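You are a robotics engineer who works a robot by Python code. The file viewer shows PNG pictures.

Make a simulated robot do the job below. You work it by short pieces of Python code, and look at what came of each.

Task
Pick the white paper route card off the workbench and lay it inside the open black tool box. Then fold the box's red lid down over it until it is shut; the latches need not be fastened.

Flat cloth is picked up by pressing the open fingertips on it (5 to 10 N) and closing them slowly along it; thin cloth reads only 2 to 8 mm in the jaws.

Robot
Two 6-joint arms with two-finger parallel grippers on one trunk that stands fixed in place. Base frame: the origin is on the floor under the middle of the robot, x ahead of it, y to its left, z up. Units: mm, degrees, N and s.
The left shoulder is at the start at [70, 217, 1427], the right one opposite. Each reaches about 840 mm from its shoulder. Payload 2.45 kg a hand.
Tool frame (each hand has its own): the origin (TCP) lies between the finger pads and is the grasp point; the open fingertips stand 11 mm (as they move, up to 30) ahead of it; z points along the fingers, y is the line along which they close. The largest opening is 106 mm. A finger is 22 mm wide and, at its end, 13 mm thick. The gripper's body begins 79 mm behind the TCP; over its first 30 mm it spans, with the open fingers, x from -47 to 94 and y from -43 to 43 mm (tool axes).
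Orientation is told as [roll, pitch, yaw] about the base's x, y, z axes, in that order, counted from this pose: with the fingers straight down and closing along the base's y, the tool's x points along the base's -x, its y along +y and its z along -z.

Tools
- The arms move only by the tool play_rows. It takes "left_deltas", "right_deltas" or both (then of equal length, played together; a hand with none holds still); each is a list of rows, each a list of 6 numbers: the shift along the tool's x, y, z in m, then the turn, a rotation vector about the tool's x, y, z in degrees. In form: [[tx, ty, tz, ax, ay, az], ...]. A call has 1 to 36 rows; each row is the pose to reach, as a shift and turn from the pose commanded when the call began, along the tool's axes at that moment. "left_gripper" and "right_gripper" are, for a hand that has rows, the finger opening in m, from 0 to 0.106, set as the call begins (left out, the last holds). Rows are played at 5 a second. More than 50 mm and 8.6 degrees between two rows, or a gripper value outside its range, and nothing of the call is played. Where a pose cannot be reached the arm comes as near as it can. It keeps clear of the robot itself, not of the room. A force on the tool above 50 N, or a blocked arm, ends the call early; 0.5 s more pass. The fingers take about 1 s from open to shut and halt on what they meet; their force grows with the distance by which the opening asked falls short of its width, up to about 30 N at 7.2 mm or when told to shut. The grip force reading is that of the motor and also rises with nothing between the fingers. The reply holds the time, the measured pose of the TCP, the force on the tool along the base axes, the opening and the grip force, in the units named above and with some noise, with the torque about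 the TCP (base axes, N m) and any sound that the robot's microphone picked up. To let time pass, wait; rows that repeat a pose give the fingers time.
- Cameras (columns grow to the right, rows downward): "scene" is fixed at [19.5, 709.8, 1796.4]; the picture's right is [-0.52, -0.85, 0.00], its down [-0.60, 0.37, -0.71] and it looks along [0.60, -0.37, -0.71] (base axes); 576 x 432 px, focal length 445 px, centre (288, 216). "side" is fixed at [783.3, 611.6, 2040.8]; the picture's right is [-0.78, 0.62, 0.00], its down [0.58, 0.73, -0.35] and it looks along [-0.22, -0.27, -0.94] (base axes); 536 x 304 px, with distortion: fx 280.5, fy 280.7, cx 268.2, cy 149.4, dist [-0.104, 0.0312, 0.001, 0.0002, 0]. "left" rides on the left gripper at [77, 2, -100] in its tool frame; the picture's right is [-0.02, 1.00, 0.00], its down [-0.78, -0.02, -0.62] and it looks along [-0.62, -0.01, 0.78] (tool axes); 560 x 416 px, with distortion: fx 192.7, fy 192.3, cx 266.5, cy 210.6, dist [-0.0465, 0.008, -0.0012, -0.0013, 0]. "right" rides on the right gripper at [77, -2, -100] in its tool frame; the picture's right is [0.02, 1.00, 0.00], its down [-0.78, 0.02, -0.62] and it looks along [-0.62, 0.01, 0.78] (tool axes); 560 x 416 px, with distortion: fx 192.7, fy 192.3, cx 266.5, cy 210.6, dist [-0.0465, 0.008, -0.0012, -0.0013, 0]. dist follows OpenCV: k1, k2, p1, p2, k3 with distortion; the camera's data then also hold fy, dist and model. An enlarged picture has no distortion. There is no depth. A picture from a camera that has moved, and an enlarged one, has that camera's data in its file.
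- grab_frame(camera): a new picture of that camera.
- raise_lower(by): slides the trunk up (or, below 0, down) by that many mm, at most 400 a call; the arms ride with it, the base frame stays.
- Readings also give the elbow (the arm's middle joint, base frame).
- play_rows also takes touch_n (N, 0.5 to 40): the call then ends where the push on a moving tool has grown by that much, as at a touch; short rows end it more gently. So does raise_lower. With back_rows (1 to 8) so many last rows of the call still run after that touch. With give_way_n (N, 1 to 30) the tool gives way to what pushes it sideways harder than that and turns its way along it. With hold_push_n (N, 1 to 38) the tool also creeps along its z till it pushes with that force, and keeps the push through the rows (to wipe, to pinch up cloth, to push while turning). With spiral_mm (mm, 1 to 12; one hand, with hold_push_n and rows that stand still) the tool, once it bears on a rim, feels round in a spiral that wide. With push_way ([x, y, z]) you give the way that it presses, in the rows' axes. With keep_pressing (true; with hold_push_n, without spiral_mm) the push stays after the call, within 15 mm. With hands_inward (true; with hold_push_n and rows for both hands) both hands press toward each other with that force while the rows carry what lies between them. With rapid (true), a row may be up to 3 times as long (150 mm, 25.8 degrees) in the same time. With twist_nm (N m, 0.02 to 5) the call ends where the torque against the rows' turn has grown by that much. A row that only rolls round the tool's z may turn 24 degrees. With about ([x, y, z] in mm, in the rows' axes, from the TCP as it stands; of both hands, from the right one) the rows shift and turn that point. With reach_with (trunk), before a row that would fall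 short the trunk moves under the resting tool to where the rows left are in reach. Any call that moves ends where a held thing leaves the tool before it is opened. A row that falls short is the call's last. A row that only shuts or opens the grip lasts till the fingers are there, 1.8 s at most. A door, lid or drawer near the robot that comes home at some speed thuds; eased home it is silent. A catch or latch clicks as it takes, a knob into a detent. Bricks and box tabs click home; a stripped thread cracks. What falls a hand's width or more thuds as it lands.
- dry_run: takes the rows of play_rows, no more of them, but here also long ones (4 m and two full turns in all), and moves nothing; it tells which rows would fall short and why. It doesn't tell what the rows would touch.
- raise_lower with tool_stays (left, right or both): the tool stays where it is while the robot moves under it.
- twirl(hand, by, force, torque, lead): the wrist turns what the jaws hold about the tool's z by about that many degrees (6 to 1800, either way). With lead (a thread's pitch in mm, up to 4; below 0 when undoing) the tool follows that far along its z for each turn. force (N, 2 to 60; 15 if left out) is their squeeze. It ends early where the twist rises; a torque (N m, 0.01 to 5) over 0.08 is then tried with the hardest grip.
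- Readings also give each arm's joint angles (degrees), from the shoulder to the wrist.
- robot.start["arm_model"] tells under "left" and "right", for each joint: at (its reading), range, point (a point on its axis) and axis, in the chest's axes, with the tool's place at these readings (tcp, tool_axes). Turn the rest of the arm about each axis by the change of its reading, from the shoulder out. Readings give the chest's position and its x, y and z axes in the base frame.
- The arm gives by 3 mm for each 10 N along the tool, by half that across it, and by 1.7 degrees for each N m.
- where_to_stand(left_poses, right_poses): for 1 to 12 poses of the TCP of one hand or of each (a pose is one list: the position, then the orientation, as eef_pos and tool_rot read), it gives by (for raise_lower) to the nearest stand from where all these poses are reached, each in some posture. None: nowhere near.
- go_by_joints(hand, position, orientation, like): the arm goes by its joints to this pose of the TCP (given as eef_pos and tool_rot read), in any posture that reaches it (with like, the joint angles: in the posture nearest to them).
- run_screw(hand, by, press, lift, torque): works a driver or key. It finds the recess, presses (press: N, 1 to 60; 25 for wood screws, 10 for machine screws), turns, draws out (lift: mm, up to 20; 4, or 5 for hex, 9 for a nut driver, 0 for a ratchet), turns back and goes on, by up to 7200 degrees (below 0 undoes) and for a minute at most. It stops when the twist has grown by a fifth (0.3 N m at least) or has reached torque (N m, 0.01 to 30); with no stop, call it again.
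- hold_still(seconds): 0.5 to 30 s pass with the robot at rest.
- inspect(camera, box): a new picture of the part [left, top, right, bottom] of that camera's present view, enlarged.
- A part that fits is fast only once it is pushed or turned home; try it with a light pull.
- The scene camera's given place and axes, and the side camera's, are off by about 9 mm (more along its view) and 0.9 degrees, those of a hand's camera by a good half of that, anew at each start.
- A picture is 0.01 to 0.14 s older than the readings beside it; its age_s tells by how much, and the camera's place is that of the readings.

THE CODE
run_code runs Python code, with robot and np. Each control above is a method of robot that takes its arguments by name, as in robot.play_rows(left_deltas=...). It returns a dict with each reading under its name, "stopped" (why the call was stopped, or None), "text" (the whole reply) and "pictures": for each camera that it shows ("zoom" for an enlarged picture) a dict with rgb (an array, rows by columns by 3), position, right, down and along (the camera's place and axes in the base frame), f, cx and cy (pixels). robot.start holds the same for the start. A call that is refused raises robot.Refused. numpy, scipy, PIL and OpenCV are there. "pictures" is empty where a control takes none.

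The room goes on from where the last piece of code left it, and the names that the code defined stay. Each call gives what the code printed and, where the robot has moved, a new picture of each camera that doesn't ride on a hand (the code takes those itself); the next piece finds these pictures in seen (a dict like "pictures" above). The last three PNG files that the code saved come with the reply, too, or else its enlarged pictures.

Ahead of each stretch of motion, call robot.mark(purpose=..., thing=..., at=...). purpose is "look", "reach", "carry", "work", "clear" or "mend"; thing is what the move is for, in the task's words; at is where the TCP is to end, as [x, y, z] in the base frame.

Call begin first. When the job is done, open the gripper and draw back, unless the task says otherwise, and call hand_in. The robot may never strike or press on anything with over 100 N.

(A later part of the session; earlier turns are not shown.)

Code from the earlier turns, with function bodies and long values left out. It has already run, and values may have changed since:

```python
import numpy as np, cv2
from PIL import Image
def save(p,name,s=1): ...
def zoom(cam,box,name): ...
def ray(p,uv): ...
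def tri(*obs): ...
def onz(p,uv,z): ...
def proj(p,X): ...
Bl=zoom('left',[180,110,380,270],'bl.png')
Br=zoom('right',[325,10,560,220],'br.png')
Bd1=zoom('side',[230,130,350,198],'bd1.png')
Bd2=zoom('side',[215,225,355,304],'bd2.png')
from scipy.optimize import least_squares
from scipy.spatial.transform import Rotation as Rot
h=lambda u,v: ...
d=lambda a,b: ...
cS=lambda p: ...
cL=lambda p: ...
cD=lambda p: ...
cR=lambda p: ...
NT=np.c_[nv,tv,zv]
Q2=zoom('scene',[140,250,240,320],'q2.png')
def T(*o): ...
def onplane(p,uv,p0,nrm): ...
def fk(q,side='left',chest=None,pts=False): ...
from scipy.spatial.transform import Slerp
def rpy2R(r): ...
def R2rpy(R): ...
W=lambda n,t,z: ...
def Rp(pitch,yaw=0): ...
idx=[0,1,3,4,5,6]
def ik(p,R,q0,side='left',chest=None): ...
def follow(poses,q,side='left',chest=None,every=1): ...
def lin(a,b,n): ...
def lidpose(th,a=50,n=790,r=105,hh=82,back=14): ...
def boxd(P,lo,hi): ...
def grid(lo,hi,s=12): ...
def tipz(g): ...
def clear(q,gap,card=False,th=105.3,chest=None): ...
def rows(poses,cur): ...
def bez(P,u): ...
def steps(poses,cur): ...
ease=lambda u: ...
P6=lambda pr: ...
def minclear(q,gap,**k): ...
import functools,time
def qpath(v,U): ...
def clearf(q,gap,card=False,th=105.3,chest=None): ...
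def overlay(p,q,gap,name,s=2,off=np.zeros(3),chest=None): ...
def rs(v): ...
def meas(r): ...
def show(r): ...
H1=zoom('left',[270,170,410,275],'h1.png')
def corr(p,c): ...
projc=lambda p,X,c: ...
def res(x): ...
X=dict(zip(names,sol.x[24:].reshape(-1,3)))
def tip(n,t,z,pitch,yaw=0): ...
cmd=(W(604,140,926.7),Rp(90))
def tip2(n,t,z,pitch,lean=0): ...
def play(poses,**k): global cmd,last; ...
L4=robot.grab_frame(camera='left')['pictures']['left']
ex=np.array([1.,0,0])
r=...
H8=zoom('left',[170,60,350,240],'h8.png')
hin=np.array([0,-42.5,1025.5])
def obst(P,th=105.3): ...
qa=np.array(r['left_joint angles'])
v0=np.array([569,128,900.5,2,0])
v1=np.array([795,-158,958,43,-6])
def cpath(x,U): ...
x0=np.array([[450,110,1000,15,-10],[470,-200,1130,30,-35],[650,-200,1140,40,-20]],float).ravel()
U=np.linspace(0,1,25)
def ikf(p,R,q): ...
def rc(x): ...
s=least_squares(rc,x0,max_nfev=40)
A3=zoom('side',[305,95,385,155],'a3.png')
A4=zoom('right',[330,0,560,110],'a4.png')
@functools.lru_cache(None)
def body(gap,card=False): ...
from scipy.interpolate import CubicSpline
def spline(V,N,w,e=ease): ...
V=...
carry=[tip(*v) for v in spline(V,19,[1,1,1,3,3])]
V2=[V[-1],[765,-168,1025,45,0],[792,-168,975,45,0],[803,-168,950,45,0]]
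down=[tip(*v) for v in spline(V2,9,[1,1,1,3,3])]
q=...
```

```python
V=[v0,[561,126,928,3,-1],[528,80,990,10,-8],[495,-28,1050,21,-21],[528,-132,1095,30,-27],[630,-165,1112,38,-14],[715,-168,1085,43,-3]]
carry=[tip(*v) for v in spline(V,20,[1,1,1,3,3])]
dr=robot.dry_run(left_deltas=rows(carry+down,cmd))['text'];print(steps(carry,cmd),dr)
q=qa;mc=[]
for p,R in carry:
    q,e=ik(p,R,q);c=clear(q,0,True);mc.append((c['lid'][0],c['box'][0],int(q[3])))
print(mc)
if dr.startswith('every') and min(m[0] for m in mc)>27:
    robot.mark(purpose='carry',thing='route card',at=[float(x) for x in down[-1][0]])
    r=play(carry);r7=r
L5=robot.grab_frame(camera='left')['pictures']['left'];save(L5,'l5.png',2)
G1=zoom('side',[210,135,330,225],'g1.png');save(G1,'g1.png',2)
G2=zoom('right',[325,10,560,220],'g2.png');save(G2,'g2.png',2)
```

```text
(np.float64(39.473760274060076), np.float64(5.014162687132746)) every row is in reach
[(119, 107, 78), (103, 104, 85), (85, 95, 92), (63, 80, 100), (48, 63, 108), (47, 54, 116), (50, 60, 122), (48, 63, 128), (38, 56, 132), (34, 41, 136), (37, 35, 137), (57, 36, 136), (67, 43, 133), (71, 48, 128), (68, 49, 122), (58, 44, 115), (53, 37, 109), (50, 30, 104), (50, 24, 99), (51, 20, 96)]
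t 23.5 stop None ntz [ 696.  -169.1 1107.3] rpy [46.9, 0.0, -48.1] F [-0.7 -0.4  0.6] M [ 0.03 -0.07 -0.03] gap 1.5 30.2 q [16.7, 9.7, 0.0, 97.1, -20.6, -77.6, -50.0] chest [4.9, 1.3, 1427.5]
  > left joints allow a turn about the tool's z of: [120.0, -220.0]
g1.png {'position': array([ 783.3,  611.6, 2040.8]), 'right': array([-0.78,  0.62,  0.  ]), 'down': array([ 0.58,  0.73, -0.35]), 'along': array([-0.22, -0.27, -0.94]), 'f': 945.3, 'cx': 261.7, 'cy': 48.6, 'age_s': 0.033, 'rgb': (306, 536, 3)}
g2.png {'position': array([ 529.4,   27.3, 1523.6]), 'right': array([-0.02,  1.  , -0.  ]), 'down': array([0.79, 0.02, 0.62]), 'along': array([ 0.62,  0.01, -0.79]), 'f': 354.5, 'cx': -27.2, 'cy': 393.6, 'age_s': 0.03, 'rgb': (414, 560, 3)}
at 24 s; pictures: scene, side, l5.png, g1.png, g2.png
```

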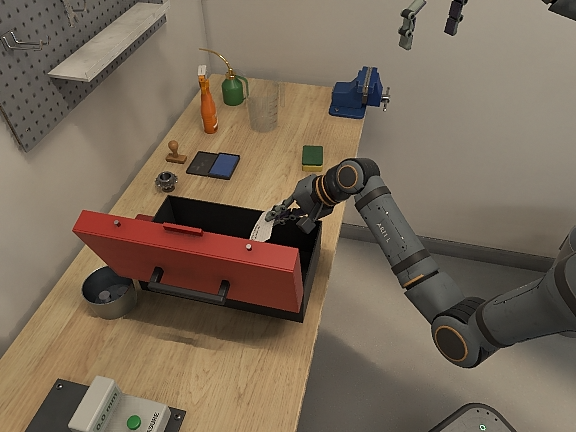

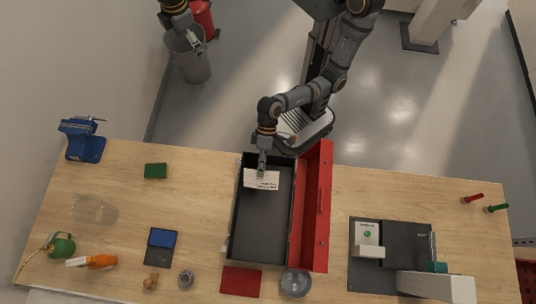

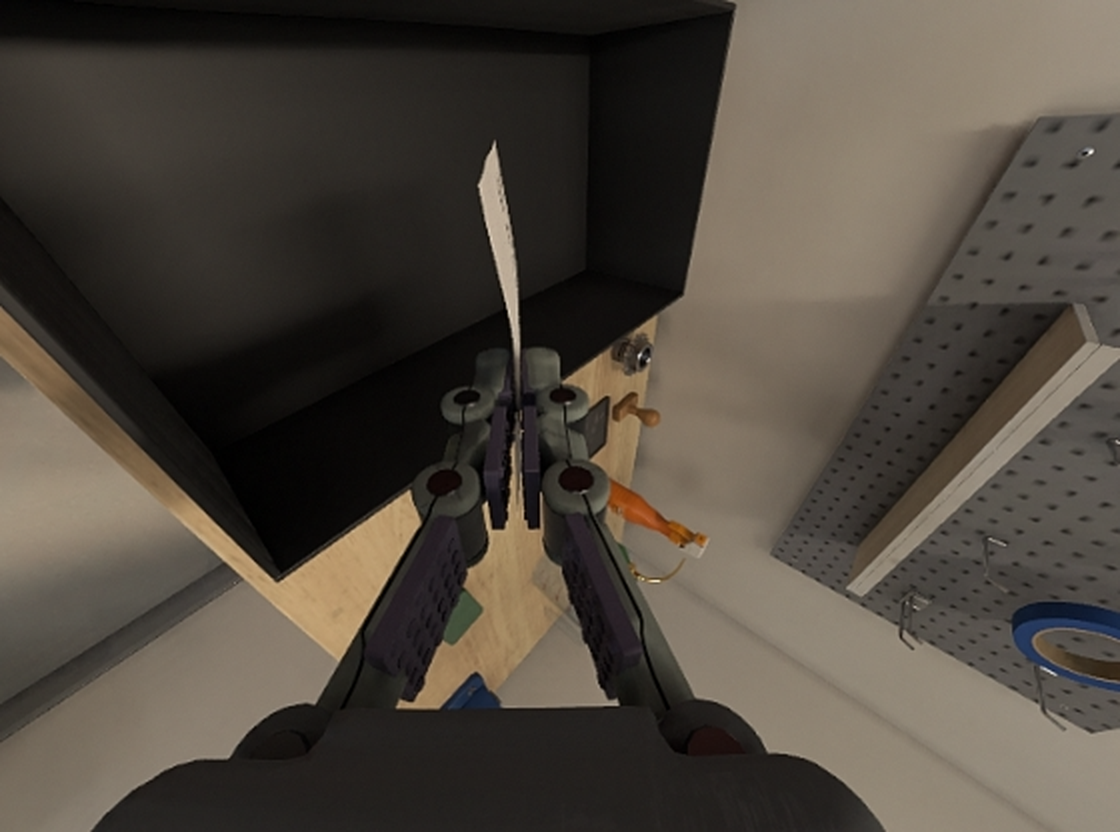

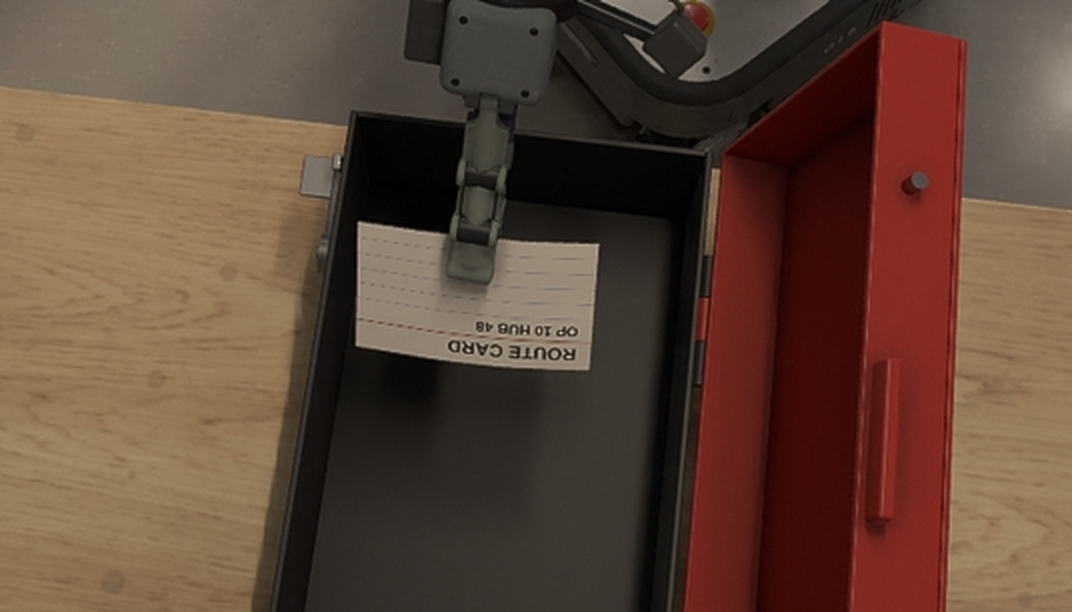

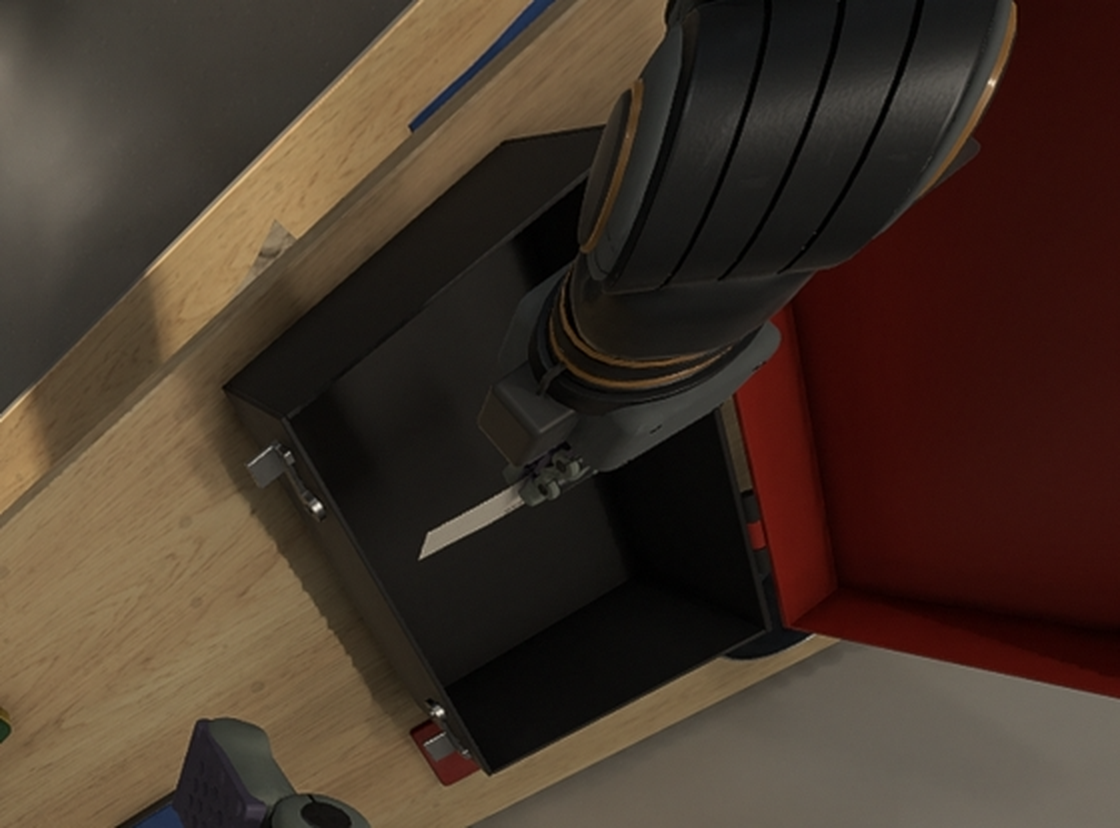

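```python
p,R=meas(r)
for nm,o in[('far-t',((cD(G1),h(356,346)),(cR(G2),h(418,560)))),('near-t',((cD(G1),h(358,221)),(cR(G2),h(427,533)))),('far+t',((cD(G1),h(590,371)),(cL(L5),h(495,141)))),('near+t',((cD(G1),h(599,243)),(cL(L5),h(478,185))))]:
    x,e=tri(*o);print(nm,x@NT,e,R.T@(x-p),'at end',(down[-1][0]+down[-1][1]@R.T@(x-p))@NT)
print('floor',T((cL(L5),h(587,270)),(cD(Bd2),h(135,248))),T((cL(L5),h(590,36)),(cL(Bl),h(587,622)))[1])
for n,uv in[('A',(277,582)),('B',(685,295)),('D',(736,5))]:print(n,2*proj(cL(L5),X[n]),uv)
```

```text
far-t [ 751.84 -227.59 1041.5 ] [0.3, 0.3] [-55.52  -7.81  87.95] at end [ 839.51 -223.52  902.44]
near-t [ 698.53 -230.64 1095.9 ] [0.4, 0.4] [-61.37  -4.36  12.03] at end [ 788.27 -229.37  958.57]
far+t [ 751.8  -101.87 1049.5 ] [1.0, 1.0] [70.03 -6.52 77.62] at end [833.12 -97.97 910.65]
near+t [ 697.08 -105.06 1103.4 ] [0.8, 0.8] [63.96 -4.39  1.01] at end [ 780.46 -104.04  966.33]
floor (array([1003.7, -248.4,  906. ]), [1.1, 1.1]) [42.3, 42.3]
A [275.84 578.84] (277, 582)
B [684.87 293.55] (685, 295)
D [736.9   1.2] (736, 5)
at 24 s; pictures: none, as the robot has not moved
```

```python
V2=[V[-1],[768,-168,1022,44,0],[798,-168,970,43,0],[811,-168,941,42,0]]
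down=[tip(*v) for v in spline(V2,10,[1,1,1,3,3])]
dr=robot.dry_run(left_deltas=rows(down,cmd))['text'];print(dr)
q=np.array(r['left_joint angles'])
for p,R in down[-3:]:
    q,e=ik(p,R,q);print(q,clear(q,30))
if dr.startswith('every'):
    robot.mark(purpose='carry',thing='route card',at=[float(x) for x in down[-1][0]])
    r=play(down);r8=r
L6=robot.grab_frame(camera='left')['pictures']['left'];save(L6,'l6.png',2)
G3=zoom('side',[210,145,330,235],'g3.png');save(G3,'g3.png',2)
```

```text
every row is in reach
[ 30.48  11.52   0.    53.27 -26.17 -50.04 -36.91] {'lid': (24, 60), 'hdl': (100, 150), 'box': (18, 23), 'bench': (42, 134), 'gauge': (280, 343)}
[ 32.62  11.35   0.    47.21 -28.55 -46.14 -34.38] {'lid': (23, 57), 'hdl': (103, 149), 'box': (15, 15), 'bench': (28, 119), 'gauge': (276, 338)}
[ 34.3   11.23   0.    42.78 -30.49 -43.49 -32.34] {'lid': (23, 55), 'hdl': (106, 150), 'box': (15, 11), 'bench': (20, 110), 'gauge': (274, 336)}
t 26.7 stop None ntz [ 791.4 -168.1  959. ] rpy [47.8, 0.0, -44.9] F [1.3 0.4 0.3] M [ 0.02 -0.01 -0.03] gap 1.5 30.0 q [33.3, 11.3, 0.0, 44.6, -30.0, -44.2, -32.5] chest [5.3, 1.3, 1427.5]
  > left joints allow a turn about the tool's z of: [140.0, -200.0]
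g3.png {'position': array([ 783.3,  611.6, 2040.8]), 'right': array([-0.78,  0.62,  0.  ]), 'down': array([ 0.58,  0.73, -0.35]), 'along': array([-0.22, -0.27, -0.94]), 'f': 943.5, 'cx': 261.8, 'cy': 14.7, 'age_s': 0.037, 'rgb': (306, 536, 3)}
at 27 s; pictures: scene, side, l6.png, g3.png
```

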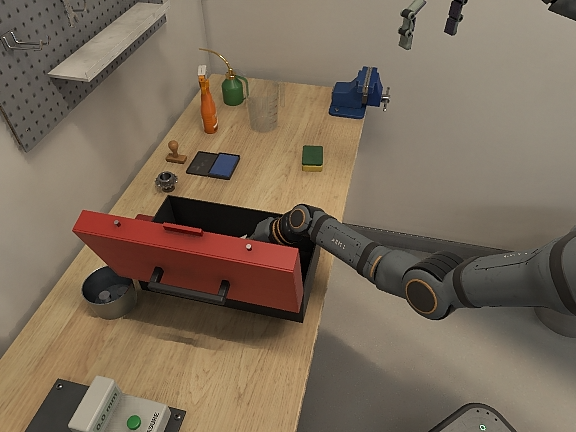

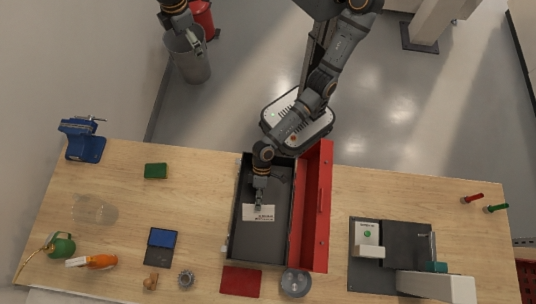

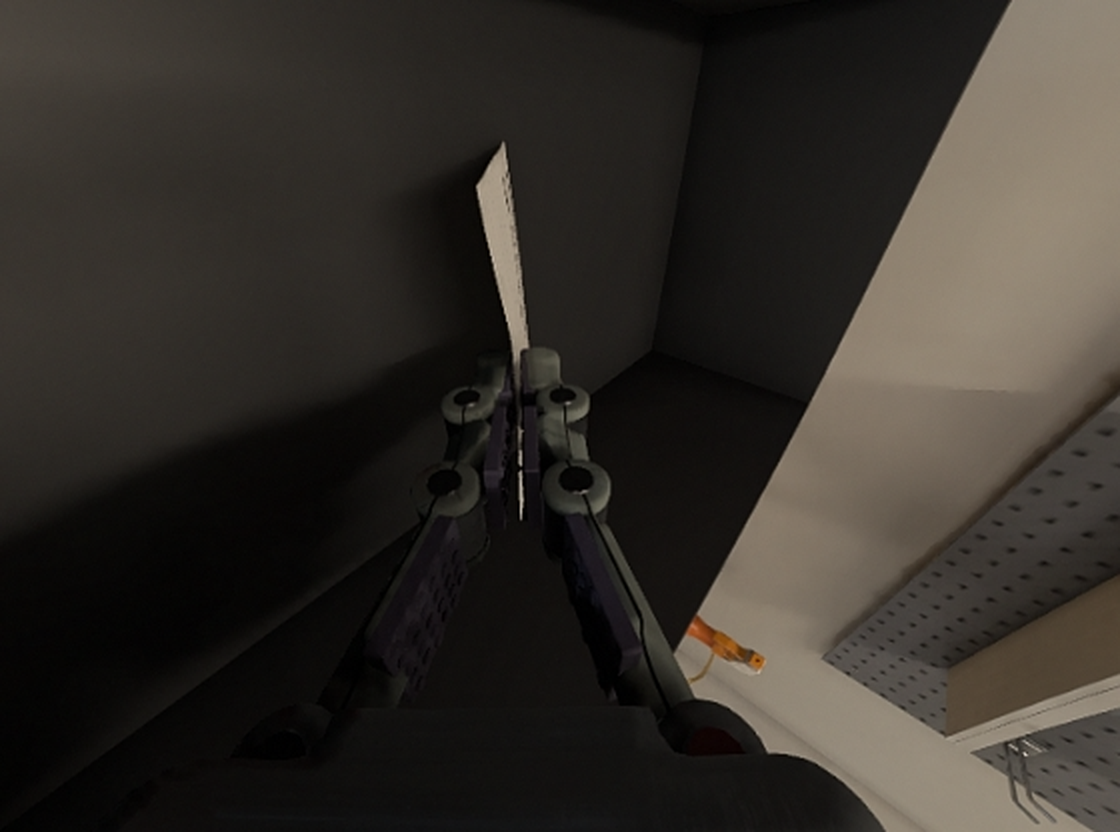

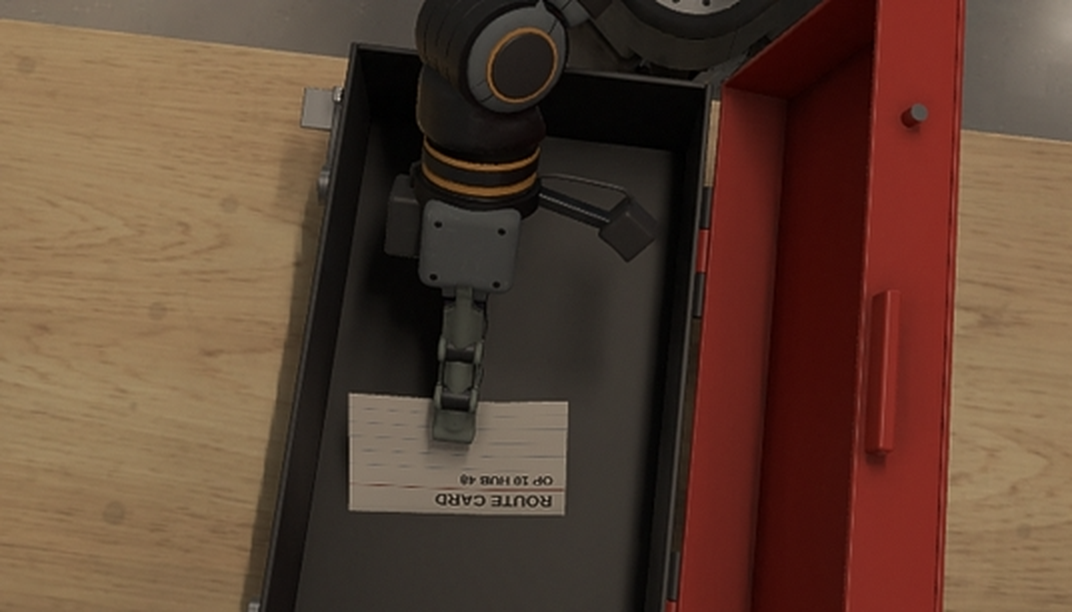

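```python
er=((X['F']-X['I']+X['E']-X['J'])@NT);er[0]=0;er/=np.linalg.norm(er);en=np.array([0,er[2],-er[1]])
th0=np.degrees(np.arctan2(er[2],-er[1]));print(th0)
hin=np.array([0,-42.3,1025.2])
def LF(x):v=x-hin;return np.array([v[0],v@er,v@en])
for n in 'EFIJ':print(n,LF(X[n]@NT))
for nm,o in[('near outer top',((cS(Q2),h(945,632)),(cL(H1),h(243,240)),(cL(Bl),h(752,247)))),('near inner',((cS(Q2),h(891,545)),(cL(H1),h(265,322)),(cL(Bl),h(757,293)))),('far outer top',((cS(Q2),h(88,452)),(cL(H1),h(879,545)))),('far notch',((cS(Q2),h(110,394)),(cL(H1),h(850,592)))),('far base',((cS(Q2),h(180,217)),(cL(H1),h(762,709)))),('near notch',((cS(Q2),h(962,568)),(cL(H1),h(212,290))))]:
    x,e=tri(*o);print(nm,LF(x@NT),e)
for uv in[(1005,352),(1040,342),(1005,438),(1050,432)]:print(uv,LF(onplane(cL(H8),h(*uv),ex*(885 if uv[1]<400 else 872),ex)))
for uv in[(752,345),(778,343),(754,310),(780,305)]:print(uv,LF(onplane(cL(L4),h(*uv),ex*736,ex)))
print(LF(onplane(cL(H1),h(225,218),ex*737,ex)),LF(onplane(cS(Q2),h(968,662),ex*737,ex)))
for a,n in((55,810),(62,810),(68,810),(62,840),(68,840),(62,780)):
    print(a,n);follow([lidpose(th,a,n) for th in np.linspace(105,0,15)],[-18,52,0,70,-132,-39,112],every=2)
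```

```text
105.03723055667976
E [612.07 210.89   2.17]
F [611.69 210.99  45.22]
I [611.48   4.79  45.21]
J [611.4    3.44   2.18]
near outer top [740.1  104.26  86.31] [0.6, 0.8, 1.2]
near inner [751.64 110.13  75.01] [0.5, 0.5, 0.9]
far outer top [882.72 113.12  88.46] [0.2, 0.2]
far notch [882.38 114.97  78.37] [0.4, 0.4]
far base [881.29 117.48  48.41] [0.1, 0.1]
near notch [741.46 101.73  74.18] [0.2, 0.2]
(1005, 352) [885.    98.38  86.84]
(1040, 342) [885.   114.29  87.22]
(1005, 438) [872.    94.31  48.78]
(1050, 432) [872.   115.46  46.12]
(752, 345) [736.    92.74  52.66]
(778, 343) [736.   116.01  48.76]
(754, 310) [736.    92.98  87.76]
(780, 305) [736.   114.73  86.83]
[737.    99.45  87.72] [737.    98.45  87.93]
55 810
0 [ 799.   72. 1103.] [ -13.   51.    0.   65. -140.  -38.  118.] 0.0 elb [ 355.  277. 1236.] wr [ 621.  192. 1071.]
2 [ 799.   48. 1130.] [ -22.   62.    0.   79. -116.  -27.   92.] 0.0 elb [ 371.  307. 1285.] wr [ 621.  172. 1130.]
4 [ 799.   17. 1150.] [-26.  72.   0.  89. -79. -20.  52.] 0.0 elb [ 394.  314. 1331.] wr [ 621.  138. 1182.]
6 [ 799.  -17. 1161.] [-18.  71.   0.  94. -17. -17. -23.] 0.0 elb [ 400.  305. 1325.] wr [ 621.   91. 1223.]
8 [ 799.  -53. 1163.] [ -3.  57.   0.  96.  15. -34. -83.] 0.0 elb [ 395.  267. 1265.] wr [ 621.   35. 1251.]
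10 [ 799.  -88. 1156.] [  10.   42.    0.   94.   10.  -51. -108.] 0.0 elb [ 390.  196. 1213.] wr [ 621.  -26. 1263.]
12 [ 799. -120. 1139.] [  20.   28.    0.   87.   -5.  -60. -125.] 0.0 elb [ 383.  120. 1188.] wr [ 621.  -88. 1260.]
14 [ 799. -147. 1115.] [  27.   17.    0.   77.  -21.  -63. -135.] 0.0 elb [ 375.   56. 1187.] wr [ 621. -147. 1240.]
62 810
0 [ 798.   70. 1104.] [ -16.   51.    0.   72. -120.  -34.  100.] 0.0 elb [ 349.  284. 1237.] wr [ 606.  169. 1077.]
2 [ 798.   46. 1130.] [-22.  60.   0.  83. -93. -27.  68.] 0.0 elb [ 366.  307. 1278.] wr [ 606.  148. 1130.]
4 [ 798.   16. 1150.] [-22.  67.   0.  92. -59. -24.  27.] 0.0 elb [ 383.  310. 1306.] wr [ 606.  115. 1176.]
6 [ 798.  -18. 1160.] [-14.  63.   0.  96. -21. -25. -29.] 0.0 elb [ 387.  295. 1289.] wr [ 606.   70. 1211.]
8 [ 798.  -54. 1162.] [ -2.  51.   0.  97.  -1. -37. -75.] 0.0 elb [ 383.  252. 1239.] wr [ 606.   18. 1234.]
10 [ 798.  -89. 1154.] [   9.   37.    0.   94.   -4.  -48. -102.] 0.0 elb [ 377.  186. 1197.] wr [ 606.  -38. 1243.]
12 [ 798. -121. 1138.] [  17.   25.    0.   88.  -15.  -55. -119.] 0.0 elb [ 368.  117. 1178.] wr [ 606.  -94. 1236.]
14 [ 798. -147. 1114.] [  24.   16.    0.   78.  -30.  -57. -129.] 0.0 elb [ 361.   60. 1176.] wr [ 606. -147. 1216.]
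68 810
0 [ 797.   69. 1104.] [ -17.   50.    0.   76. -103.  -33.   83.] 0.0 elb [ 345.  285. 1235.] wr [ 596.  148. 1083.]
2 [ 797.   45. 1130.] [-20.  58.   0.  86. -78. -29.  51.] 0.0 elb [ 360.  302. 1266.] wr [ 596.  126. 1130.]
4 [ 797.   15. 1149.] [-19.  61.   0.  93. -51. -28.  12.] 0.0 elb [ 373.  301. 1279.] wr [ 596.   93. 1170.]
6 [ 797.  -19. 1160.] [-11.  56.   0.  97. -26. -31. -32.] 0.0 elb [ 375.  281. 1258.] wr [ 596.   51. 1200.]
8 [ 797.  -55. 1161.] [ -1.  45.   0.  97. -14. -39. -70.] 0.0 elb [ 371.  236. 1217.] wr [ 596.    3. 1219.]
10 [ 797.  -90. 1153.] [  8.  33.   0.  94. -16. -46. -96.] 0.0 elb [ 364.  174. 1185.] wr [ 596.  -49. 1224.]
12 [ 797. -121. 1137.] [  16.   23.    0.   87.  -25.  -50. -113.] 0.0 elb [ 356.  113. 1170.] wr [ 596. -100. 1215.]
14 [ 797. -147. 1112.] [  22.   14.    0.   77.  -38.  -52. -123.] 0.0 elb [ 350.   62. 1170.] wr [ 596. -147. 1194.]
62 840
0 [ 828.   70. 1104.] [  -7.   48.    0.   63. -134.  -32.  111.] 0.0 elb [ 363.  258. 1226.] wr [ 636.  169. 1077.]
2 [ 828.   46. 1130.] [ -13.   56.    0.   75. -109.  -21.   79.] 0.0 elb [ 371.  284. 1257.] wr [ 636.  148. 1130.]
4 [ 828.   16. 1150.] [-13.  60.   0.  84. -62. -15.  23.] 0.0 elb [ 383.  290. 1276.] wr [ 636.  115. 1176.]
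6 [ 828.  -18. 1160.] [ -6.  57.   0.  89. -11. -20. -46.] 0.0 elb [ 389.  273. 1264.] wr [ 636.   70. 1211.]
8 [ 828.  -54. 1162.] [  4.  48.   0.  90.   4. -33. -84.] 0.0 elb [ 391.  229. 1230.] wr [ 636.   18. 1234.]
10 [ 828.  -89. 1154.] [  14.   36.    0.   87.   -2.  -45. -106.] 0.0 elb [ 389.  168. 1202.] wr [ 636.  -38. 1243.]
12 [ 828. -121. 1138.] [  22.   26.    0.   80.  -14.  -51. -121.] 0.0 elb [ 385.  104. 1189.] wr [ 636.  -94. 1236.]
14 [ 828. -147. 1114.] [  29.   17.    0.   69.  -29.  -53. -129.] 0.0 elb [ 380.   50. 1192.] wr [ 636. -147. 1216.]
68 840
0 [ 827.   69. 1104.] [  -9.   48.    0.   68. -115.  -29.   92.] 0.0 elb [ 358.  261. 1224.] wr [ 626.  148. 1083.]
2 [ 827.   45. 1130.] [-12.  54.   0.  79. -87. -23.  56.] 0.0 elb [ 367.  280. 1248.] wr [ 626.  126. 1130.]
4 [ 827.   15. 1149.] [-11.  56.   0.  86. -52. -21.   8.] 0.0 elb [ 376.  280. 1258.] wr [ 626.   93. 1170.]
6 [ 827.  -19. 1160.] [ -4.  52.   0.  89. -22. -26. -41.] 0.0 elb [ 381.  259. 1242.] wr [ 626.   51. 1200.]
8 [ 827.  -55. 1161.] [  5.  43.   0.  89. -11. -35. -76.] 0.0 elb [ 381.  215. 1214.] wr [ 626.    3. 1219.]
10 [ 827.  -90. 1153.] [ 13.  33.   0.  86. -14. -42. -99.] 0.0 elb [ 379.  158. 1191.] wr [ 626.  -49. 1224.]
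12 [ 827. -121. 1137.] [  21.   24.    0.   79.  -24.  -47. -114.] 0.0 elb [ 374.  101. 1182.] wr [ 626. -100. 1215.]
14 [ 827. -147. 1112.] [  27.   16.    0.   69.  -38.  -48. -122.] 0.0 elb [ 371.   52. 1185.] wr [ 626. -147. 1194.]
62 780
0 [ 768.   70. 1104.] [ -24.   53.    0.   79. -109.  -38.   92.] 0.0 elb [ 339.  305. 1251.] wr [ 576.  169. 1077.]
2 [ 768.   46. 1130.] [-31.  65.   0.  91. -83. -35.  63.] 0.0 elb [ 367.  323. 1305.] wr [ 576.  148. 1130.]
4 [ 768.   16. 1150.] [-34.  76.   0.  99. -57. -35.  34.] 0.0 elb [ 396.  319. 1351.] wr [ 576.  115. 1176.]
6 [ 768.  -18. 1160.] [-23.  71.   0. 103. -28. -32. -13.] 0.0 elb [ 393.  312. 1326.] wr [ 576.   70. 1211.]
8 [ 768.  -54. 1162.] [ -8.  55.   0. 104.  -5. -40. -66.] 0.0 elb [ 377.  273. 1252.] wr [ 576.   18. 1234.]
10 [ 768.  -89. 1154.] [  4.  38.   0. 101.  -6. -51. -98.] 0.0 elb [ 364.  202. 1195.] wr [ 576.  -38. 1243.]
12 [ 768. -121. 1138.] [  13.   24.    0.   95.  -17.  -58. -118.] 0.0 elb [ 351.  128. 1168.] wr [ 576.  -94. 1236.]
14 [ 768. -147. 1114.] [  19.   14.    0.   85.  -31.  -60. -129.] 0.0 elb [ 340.   68. 1163.] wr [ 576. -147. 1216.]
at 27 s; pictures: none, as the robot has not moved
```

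```python
AA,NN=65,805
LP=lambda th,**k:lidpose(th,AA,NN,back=15,**k)
gp=LP(th0)
Rref=Rp(20,-10)
enc=lambda pr:np.r_[(pr[0]+28.5*pr[1][:,2])@NT,np.degrees(Rot.from_matrix(Rref.T@pr[1]).as_rotvec())]
def dec(v):
    R=Rref@Rot.from_rotvec(np.radians(v[3:])).as_matrix();return W(*v[:3])-28.5*R[:,2],R
wt=[1,1,1,3,3,3]
out=[dec(v) for v in spline([enc(x) for x in[cmd,tip(785,-168,951,47),tip(738,-167,1020,47,-2),tip(680,-158,1085,38,-11)]],10,wt)]
pre=(gp[0]-45*gp[1][:,2]+8*gp[1][:,0],gp[1])
mid=(gp[0]-185*gp[1][:,2]-32*gp[1][:,0],Slerp([0,1],Rot.from_matrix([Rp(12,-20),gp[1]]))(.65).as_matrix())
toh=[dec(v) for v in spline([enc(x) for x in[out[-1],tip(592,-100,1105,25,-17),tip(562,5,1100,12,-20),mid,pre]],16,wt)]
arc=[LP(th0*(1-u)) for u in np.linspace(0,1,8)[1:]]
print(steps(out+toh,cmd),robot.dry_run(left_deltas=rows(out+toh+[gp]+arc,cmd))['text'])
q=np.array(r['left_joint angles'])
for p,R in out+toh+[gp]:
    q,e=ik(p,R,q);print(enc((p,R))[:3].round(0),q.round(0),round(e,1),clear(q,46))
```

```text
(np.float64(43.55850870506062), np.float64(5.019094045703904)) left hand would fall short: row 19, 20, 21, 22 (row 19: joint 1 at its end (1 is at the shoulder); short by 33.0 mm and 4.0 degrees; another posture of the arm reaches the last pose; with reach_with the robot looks for a place from which the rows are in reach)
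[ 801. -168.  944.] [ 32.  11.   0.  47. -27. -47. -36.] 0.0 {'lid': (23, 58), 'hdl': (105, 150), 'box': (16, 12), 'bench': (19, 117), 'gauge': (277, 339)}
[ 787. -168.  950.] [ 30.  11.   0.  54. -22. -53. -39.] 0.0 {'lid': (23, 61), 'hdl': (104, 152), 'box': (16, 17), 'bench': (26, 130), 'gauge': (281, 344)}
[ 771. -168.  963.] [ 27.  11.   0.  62. -19. -59. -42.] 0.0 {'lid': (27, 67), 'hdl': (103, 156), 'box': (25, 28), 'bench': (41, 148), 'gauge': (287, 352)}
[ 757. -168.  985.] [ 24.  11.   0.  70. -18. -64. -44.] 0.0 {'lid': (32, 75), 'hdl': (103, 162), 'box': (36, 47), 'bench': (63, 170), 'gauge': (297, 362)}
[ 743. -167. 1011.] [ 21.  11.   0.  79. -18. -68. -46.] 0.0 {'lid': (36, 84), 'hdl': (108, 172), 'box': (38, 68), 'bench': (88, 193), 'gauge': (309, 374)}
[ 728. -166. 1035.] [ 17.  11.   0.  87. -18. -71. -48.] 0.0 {'lid': (37, 93), 'hdl': (118, 183), 'box': (40, 88), 'bench': (110, 212), 'gauge': (320, 385)}
[ 713. -164. 1053.] [ 13.  11.   0.  95. -19. -72. -49.] 0.0 {'lid': (35, 92), 'hdl': (127, 192), 'box': (40, 104), 'bench': (128, 225), 'gauge': (328, 393)}
[ 699. -161. 1068.] [ 10.  11.   0. 101. -19. -71. -51.] 0.0 {'lid': (32, 92), 'hdl': (136, 200), 'box': (39, 118), 'bench': (141, 235), 'gauge': (334, 399)}
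[ 687. -159. 1078.] [  7.  11.   0. 105. -19. -71. -52.] 0.0 {'lid': (30, 93), 'hdl': (144, 207), 'box': (40, 129), 'bench': (151, 242), 'gauge': (339, 404)}
[ 680. -158. 1085.] [  5.  11.   0. 108. -19. -70. -53.] 0.0 {'lid': (31, 94), 'hdl': (149, 212), 'box': (42, 135), 'bench': (157, 246), 'gauge': (342, 407)}
[ 667. -152. 1088.] [  1.  11.   0. 112. -20. -69. -53.] 0.0 {'lid': (31, 95), 'hdl': (157, 218), 'box': (43, 141), 'bench': (160, 248), 'gauge': (344, 409)}
[ 649. -143. 1093.] [ -4.  11.   0. 117. -21. -67. -52.] 0.0 {'lid': (35, 100), 'hdl': (170, 229), 'box': (40, 151), 'bench': (164, 251), 'gauge': (348, 413)}
[ 627. -130. 1099.] [-11.  11.   0. 123. -24. -63. -51.] 0.0 {'lid': (52, 110), 'hdl': (176, 242), 'box': (43, 164), 'bench': (168, 255), 'gauge': (353, 418)}
[ 604. -112. 1103.] [-19.  12.   0. 128. -27. -57. -48.] 0.0 {'lid': (68, 124), 'hdl': (177, 258), 'box': (52, 179), 'bench': (172, 260), 'gauge': (358, 422)}
[ 582.  -87. 1106.] [-29.  17.   0. 133. -33. -51. -39.] 0.0 {'lid': (57, 140), 'hdl': (177, 273), 'box': (63, 192), 'bench': (173, 263), 'gauge': (359, 421)}
[ 567.  -52. 1105.] [-41.  28.   0. 135. -44. -48. -19.] 0.0 {'lid': (45, 157), 'hdl': (175, 285), 'box': (71, 204), 'bench': (172, 261), 'gauge': (342, 415)}
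[ 561.  -12. 1102.] [-52.  45.   0. 134. -57. -54.   9.] 0.0 {'lid': (40, 166), 'hdl': (169, 291), 'box': (80, 214), 'bench': (168, 251), 'gauge': (318, 400)}
[ 568.   29. 1098.] [-63.  64.   0. 129. -65. -67.  35.] 0.0 {'lid': (35, 168), 'hdl': (159, 286), 'box': (93, 222), 'bench': (160, 233), 'gauge': (286, 376)}
[ 587.   67. 1094.] [-66.  68.   0. 121. -72. -70.  50.] 6.1 {'lid': (33, 166), 'hdl': (142, 272), 'box': (108, 221), 'bench': (146, 204), 'gauge': (248, 345)}
[ 616.   95. 1091.] [-66.  70.   0. 113. -77. -71.  63.] 7.7 {'lid': (53, 160), 'hdl': (119, 251), 'box': (127, 219), 'bench': (140, 173), 'gauge': (209, 309)}
[ 648.  110. 1091.] [-66.  75.   0. 106. -76. -72.  74.] 3.0 {'lid': (70, 150), 'hdl': (96, 227), 'box': (142, 215), 'bench': (139, 151), 'gauge': (175, 273)}
[ 682.  112. 1092.] [-60.  72.   0. 100. -80. -66.  79.] 0.0 {'lid': (73, 133), 'hdl': (67, 198), 'box': (144, 203), 'bench': (136, 136), 'gauge': (149, 240)}
[ 714.  106. 1094.] [-50.  66.   0.  95. -86. -58.  81.] 0.0 {'lid': (68, 114), 'hdl': (40, 168), 'box': (138, 187), 'bench': (133, 125), 'gauge': (132, 208)}
[ 742.   98. 1097.] [-42.  61.   0.  90. -92. -50.  83.] 0.0 {'lid': (60, 97), 'hdl': (22, 140), 'box': (131, 172), 'bench': (132, 121), 'gauge': (124, 182)}
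[ 764.   90. 1099.] [-35.  58.   0.  85. -97. -45.  86.] 0.0 {'lid': (52, 85), 'hdl': (15, 116), 'box': (123, 162), 'bench': (132, 118), 'gauge': (108, 161)}
[ 780.   84. 1100.] [ -30.   56.    0.   82. -101.  -42.   88.] 0.0 {'lid': (46, 78), 'hdl': (11, 101), 'box': (118, 155), 'bench': (132, 115), 'gauge': (94, 148)}
[ 817.   59. 1107.] [ -18.   51.    0.   76. -109.  -34.   90.] 0.0 {'lid': (20, 52), 'hdl': (10, 55), 'box': (98, 133), 'bench': (139, 121), 'gauge': (68, 125)}
at 27 s; pictures: scene, side
```

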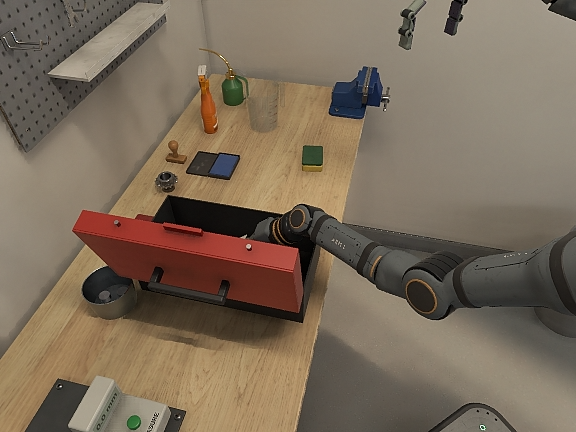

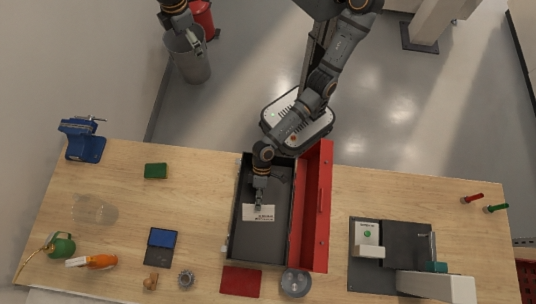

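```python
Rm=Slerp([0,1],Rot.from_matrix([Rp(-3,-6),gp[1]]))(.45).as_matrix()
mid=(W(645,98,1083)-28.5*Rm[:,2],Rm)
toh=[dec(v) for v in spline([enc(x) for x in[out[-1],tip(592,-100,1092,22,-13),tip(562,5,1080,6,-11),mid,pre]],16,wt)]
dr=robot.dry_run(left_deltas=rows(out+toh+[gp]+arc,cmd))['text'];print(steps(out+toh,cmd),dr)
q=np.array(r['left_joint angles'])
for i,(p,R) in enumerate(out+toh+[gp]):
    q,e=ik(p,R,q)
    if i>8:print(enc((p,R))[:3].round(0),q.round(0),round(e,1),clear(q,46))
if dr.startswith('every'):
    robot.mark(purpose='clear',thing='route card',at=[float(x) for x in out[-1][0]])
    r=play([cmd],left_gripper=0.046)
    L7=robot.grab_frame(camera='left')['pictures']['left'];save(L7,'l7.png',2)
    r=play(out);r9=r
    L8=robot.grab_frame(camera='left')['pictures']['left'];save(L8,'l8.png',2)
    G4=zoom('side',[190,125,360,295],'g4.png');save(G4,'g4.png',2)
```

```text
(np.float64(42.420550207332184), np.float64(5.527388749850543)) every row is in reach
[ 680. -158. 1085.] [  5.  11.   0. 108. -19. -70. -53.] 0.0 {'lid': (31, 94), 'hdl': (149, 212), 'box': (42, 135), 'bench': (157, 246), 'gauge': (342, 407)}
[ 668. -152. 1087.] [  1.  10.   0. 112. -21. -68. -53.] 0.0 {'lid': (31, 96), 'hdl': (157, 219), 'box': (41, 139), 'bench': (158, 245), 'gauge': (344, 410)}
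[ 650. -143. 1089.] [ -4.   9.   0. 116. -24. -65. -51.] 0.0 {'lid': (37, 102), 'hdl': (171, 230), 'box': (36, 146), 'bench': (159, 245), 'gauge': (349, 413)}
[ 628. -130. 1091.] [-11.   7.   0. 121. -29. -60. -50.] 0.0 {'lid': (58, 113), 'hdl': (175, 245), 'box': (35, 157), 'bench': (160, 245), 'gauge': (354, 418)}
[ 605. -113. 1092.] [-19.   5.   0. 125. -36. -53. -46.] 0.0 {'lid': (66, 129), 'hdl': (176, 262), 'box': (40, 170), 'bench': (160, 246), 'gauge': (361, 423)}
[ 583.  -88. 1091.] [-28.   4.   0. 127. -46. -45. -37.] 0.0 {'lid': (55, 148), 'hdl': (177, 280), 'box': (51, 183), 'bench': (157, 246), 'gauge': (357, 426)}
[ 566.  -56. 1087.] [-36.   7.   0. 128. -61. -40. -20.] 0.0 {'lid': (46, 167), 'hdl': (176, 294), 'box': (59, 193), 'bench': (153, 241), 'gauge': (342, 423)}
[ 560.  -18. 1082.] [-43.  13.   0. 125. -76. -41.   2.] 0.0 {'lid': (45, 178), 'hdl': (173, 302), 'box': (67, 201), 'bench': (148, 231), 'gauge': (319, 412)}
[ 567.   22. 1079.] [-47.  24.   0. 122. -84. -48.  21.] 0.0 {'lid': (41, 174), 'hdl': (165, 296), 'box': (77, 203), 'bench': (138, 214), 'gauge': (287, 389)}
[ 589.   58. 1079.] [-50.  36.   0. 117. -85. -55.  36.] 0.0 {'lid': (31, 163), 'hdl': (145, 276), 'box': (96, 199), 'bench': (131, 189), 'gauge': (248, 355)}
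[ 620.   85. 1081.] [-51.  46.   0. 111. -84. -60.  48.] 0.0 {'lid': (46, 147), 'hdl': (118, 249), 'box': (118, 193), 'bench': (130, 163), 'gauge': (207, 316)}
[ 654.  101. 1084.] [-50.  53.   0. 105. -83. -61.  58.] 0.0 {'lid': (61, 131), 'hdl': (89, 220), 'box': (133, 186), 'bench': (128, 140), 'gauge': (172, 277)}
[ 687.  104. 1088.] [-48.  57.   0. 100. -84. -59.  66.] 0.0 {'lid': (65, 114), 'hdl': (59, 190), 'box': (135, 176), 'bench': (127, 124), 'gauge': (146, 241)}
[ 718.  101. 1092.] [-43.  58.   0.  94. -87. -54.  72.] 0.0 {'lid': (62, 99), 'hdl': (32, 161), 'box': (131, 167), 'bench': (126, 117), 'gauge': (131, 209)}
[ 744.   95. 1095.] [-38.  57.   0.  89. -91. -49.  78.] 0.0 {'lid': (56, 88), 'hdl': (18, 135), 'box': (127, 160), 'bench': (128, 116), 'gauge': (125, 182)}
[ 765.   89. 1098.] [-33.  57.   0.  85. -97. -45.  84.] 0.0 {'lid': (51, 81), 'hdl': (14, 114), 'box': (122, 157), 'bench': (130, 116), 'gauge': (109, 162)}
[ 780.   84. 1100.] [ -30.   56.    0.   82. -101.  -42.   88.] 0.0 {'lid': (46, 78), 'hdl': (11, 101), 'box': (118, 155), 'bench': (132, 115), 'gauge': (94, 148)}
[ 817.   59. 1107.] [ -18.   51.    0.   76. -109.  -34.   90.] 0.0 {'lid': (20, 52), 'hdl': (10, 55), 'box': (98, 133), 'bench': (139, 121), 'gauge': (68, 125)}
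t 27.6 stop None ntz [ 790.3 -168.8  959. ] rpy [48.0, 0.0, -44.9] F [ 0.1  0.3 -0.5] M [-0.01  0.01  0.  ] gap 46.0 0.2 q [33.0, 11.2, 0.0, 45.0, -30.5, -44.2, -32.3] chest [5.1, 1.3, 1427.5]
  > left joints allow a turn about the tool's z of: [140.0, -200.0]
t 30.7 stop None ntz [ 656.4 -153.8 1103.5] rpy [51.8, 0.4, -56.2] F [ 0.1 -0.1  0.3] M [ 0.01 -0.01 -0.01] gap 46.0 0.0 q [4.1, 11.2, 0.0, 109.5, -18.8, -70.8, -53.4] chest [3.6, 1.2, 1428.1]
  > left joints allow a turn about the tool's z of: [110.0, -220.0]
g4.png {'position': array([ 783.3,  611.6, 2040.8]), 'right': array([-0.78,  0.62,  0.  ]), 'down': array([ 0.58,  0.73, -0.35]), 'along': array([-0.22, -0.27, -0.94]), 'f': 489.6, 'cx': 255.5, 'cy': 43.1, 'age_s': 0.096, 'rgb': (306, 536, 3)}
at 31 s; pictures: scene, side, l7.png, l8.png, g4.png
```

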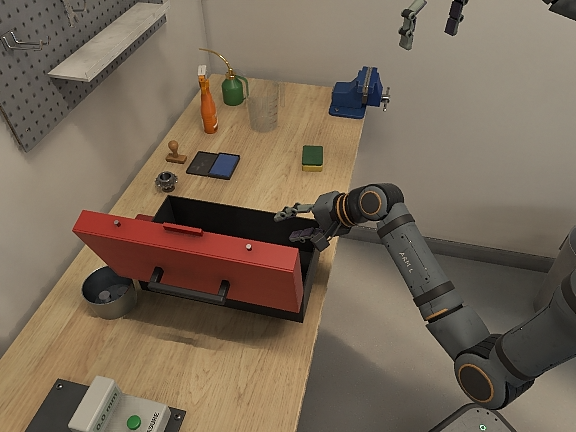

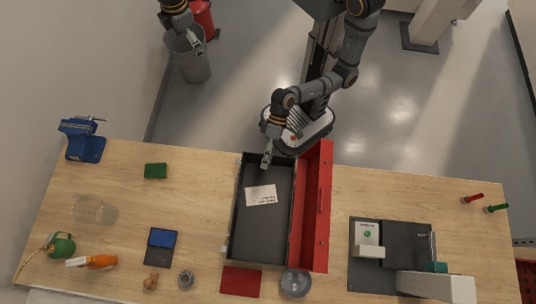

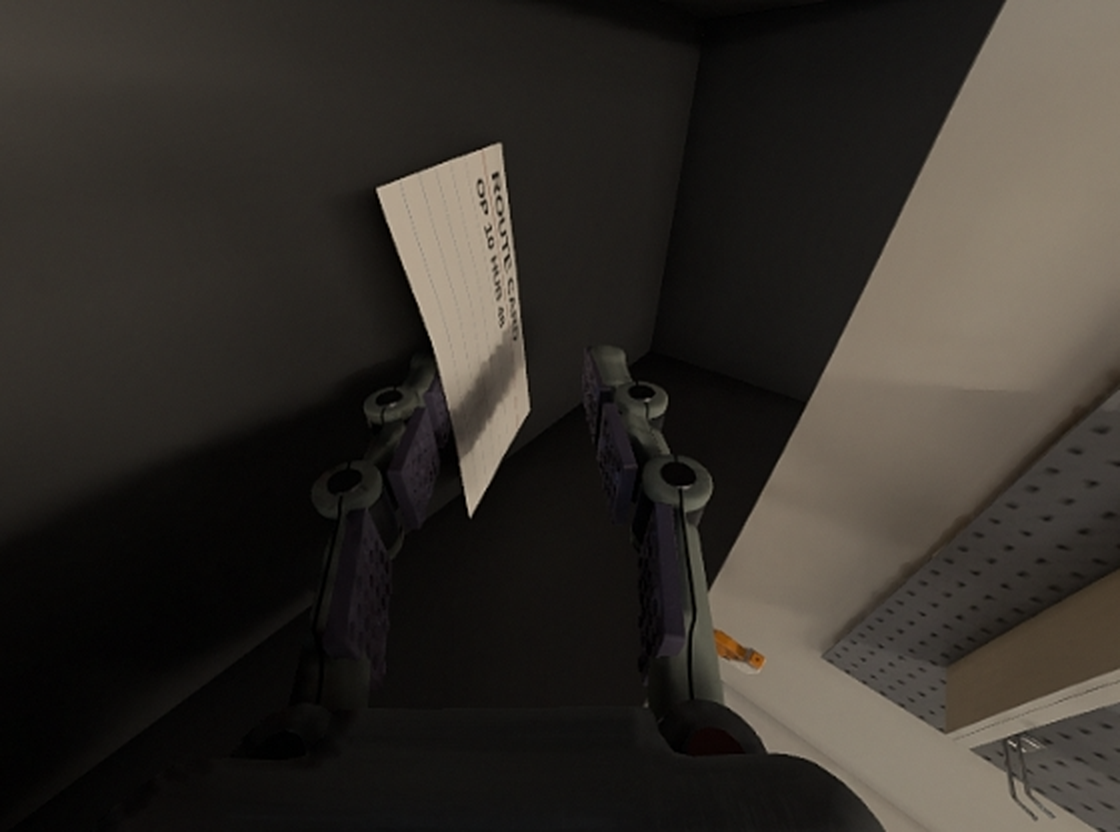

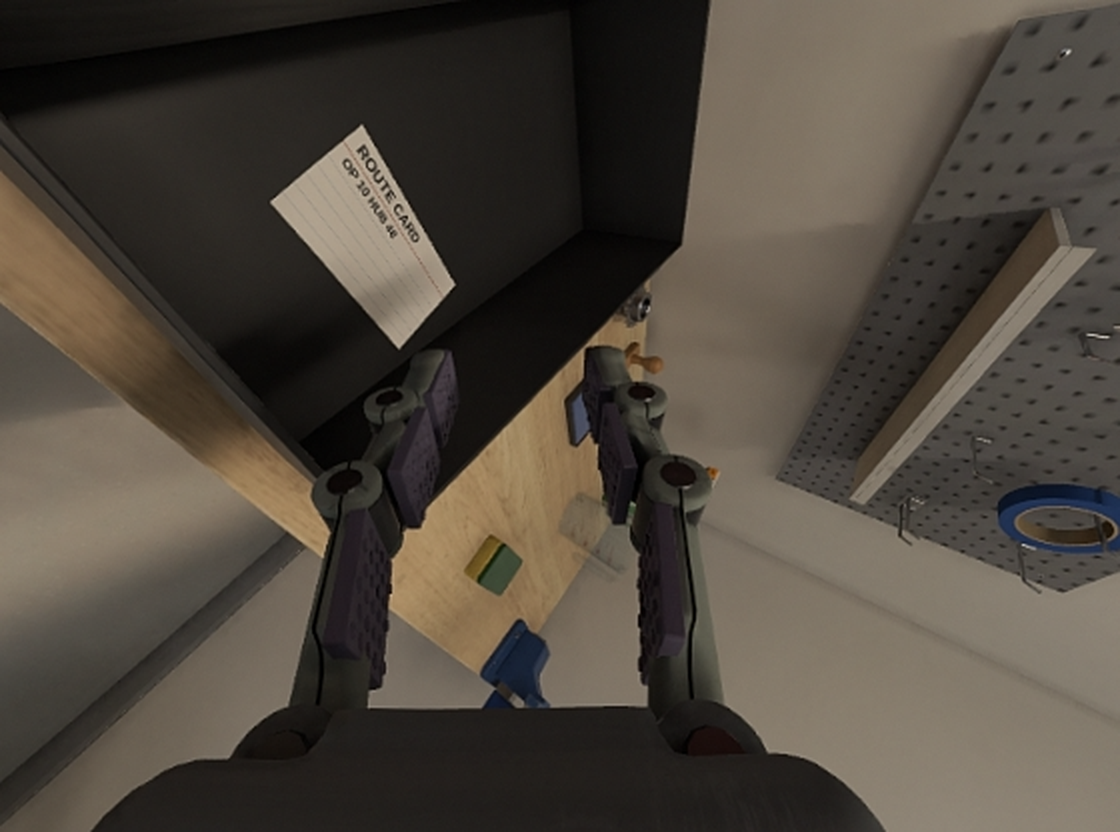

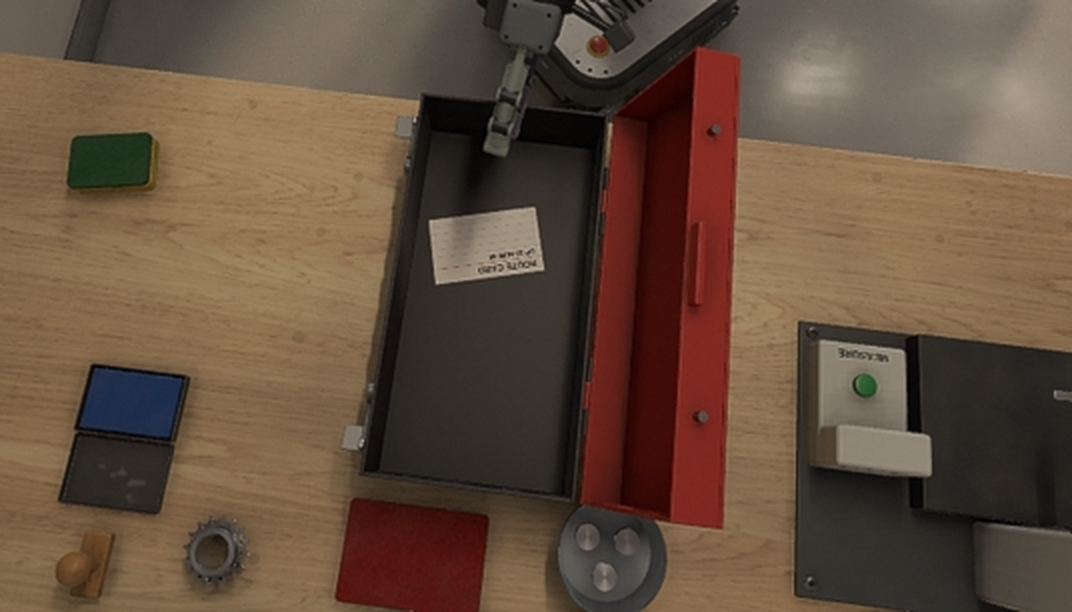

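```python
robot.mark(purpose='reach',thing="tool box's red lid",at=[float(x) for x in gp[0]])
r=play(toh);r10=r
print('err',(meas(r)[0]-cmd[0])@NT)
L9=robot.grab_frame(camera='left')['pictures']['left'];save(L9,'l9.png',2)
K1=zoom('left',[170,50,350,230],'k1.png')
K2=zoom('scene',[140,250,270,340],'k2.png')
def draw_h(p,name,th,s=2):
    im=cv2.resize(np.asarray(p['rgb']).astype(np.uint8),None,fx=s,fy=s,interpolation=cv2.INTER_CUBIC)
    t=np.radians(th);er=np.array([0,-np.cos(t),np.sin(t)]);en=np.array([0,np.sin(t),np.cos(t)])
    for lo,hi in(([737,94,76],[883,116,88]),([611.5,4,2],[1008,211,45.2])):
        Cn=np.array([[x,y,z] for x in(lo[0],hi[0]) for y in(lo[1],hi[1]) for z in(lo[2],hi[2])])
        Pw=[NT@(hin+c[0]*ex+c[1]*er+c[2]*en) for c in Cn]
        uv=[proj(p,x)*s for x in Pw];ok=[(x-p['position'])@p['along']>20 for x in Pw]
        for i in range(8):
            for j in range(i):
                if (Cn[i]!=Cn[j]).sum()==1 and ok[i] and ok[j]:cv2.line(im,tuple(uv[i].astype(int)),tuple(uv[j].astype(int)),(0,255,0),1)
    Image.fromarray(im).save(name)
draw_h(cL(K1),'k1.png',th0);draw_h(cS(K2),'k2.png',th0)
```

```text
t 35.2 stop None ntz [ 754.1   95.  1095.8] rpy [96.5, -13.7, -70.7] F [-0.3 -0.4  0.1] M [-0.06 -0.    0.  ] gap 46.0 0.0 q [-30.7, 55.9, 0.0, 82.7, -100.4, -43.0, 87.4] chest [4.5, 2.3, 1426.7]
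  > left joints allow a turn about the tool's z of: [260.0, -80.0]
err [ 0.06 -0.63 -1.07]
k1.png {'position': array([ 348.7,  635.3, 1067.2]), 'right': array([-0.18,  0.16,  0.97]), 'down': array([-0.32, -0.94,  0.1 ]), 'along': array([ 0.93, -0.3 ,  0.22]), 'f': 427.6, 'cx': 294.2, 'cy': 369.9, 'age_s': 0.03, 'rgb': (414, 560, 3)}
k2.png {'position': array([  19.5,  709.8, 1796.4]), 'right': array([-0.52, -0.85,  0.  ]), 'down': array([-0.6 ,  0.37, -0.71]), 'along': array([ 0.6 , -0.37, -0.71]), 'f': 1969.7, 'cx': 655.8, 'cy': -134.0, 'age_s': 0.054, 'rgb': (432, 576, 3)}
at 35 s; pictures: scene, side, l9.png, k1.png, k2.png
```

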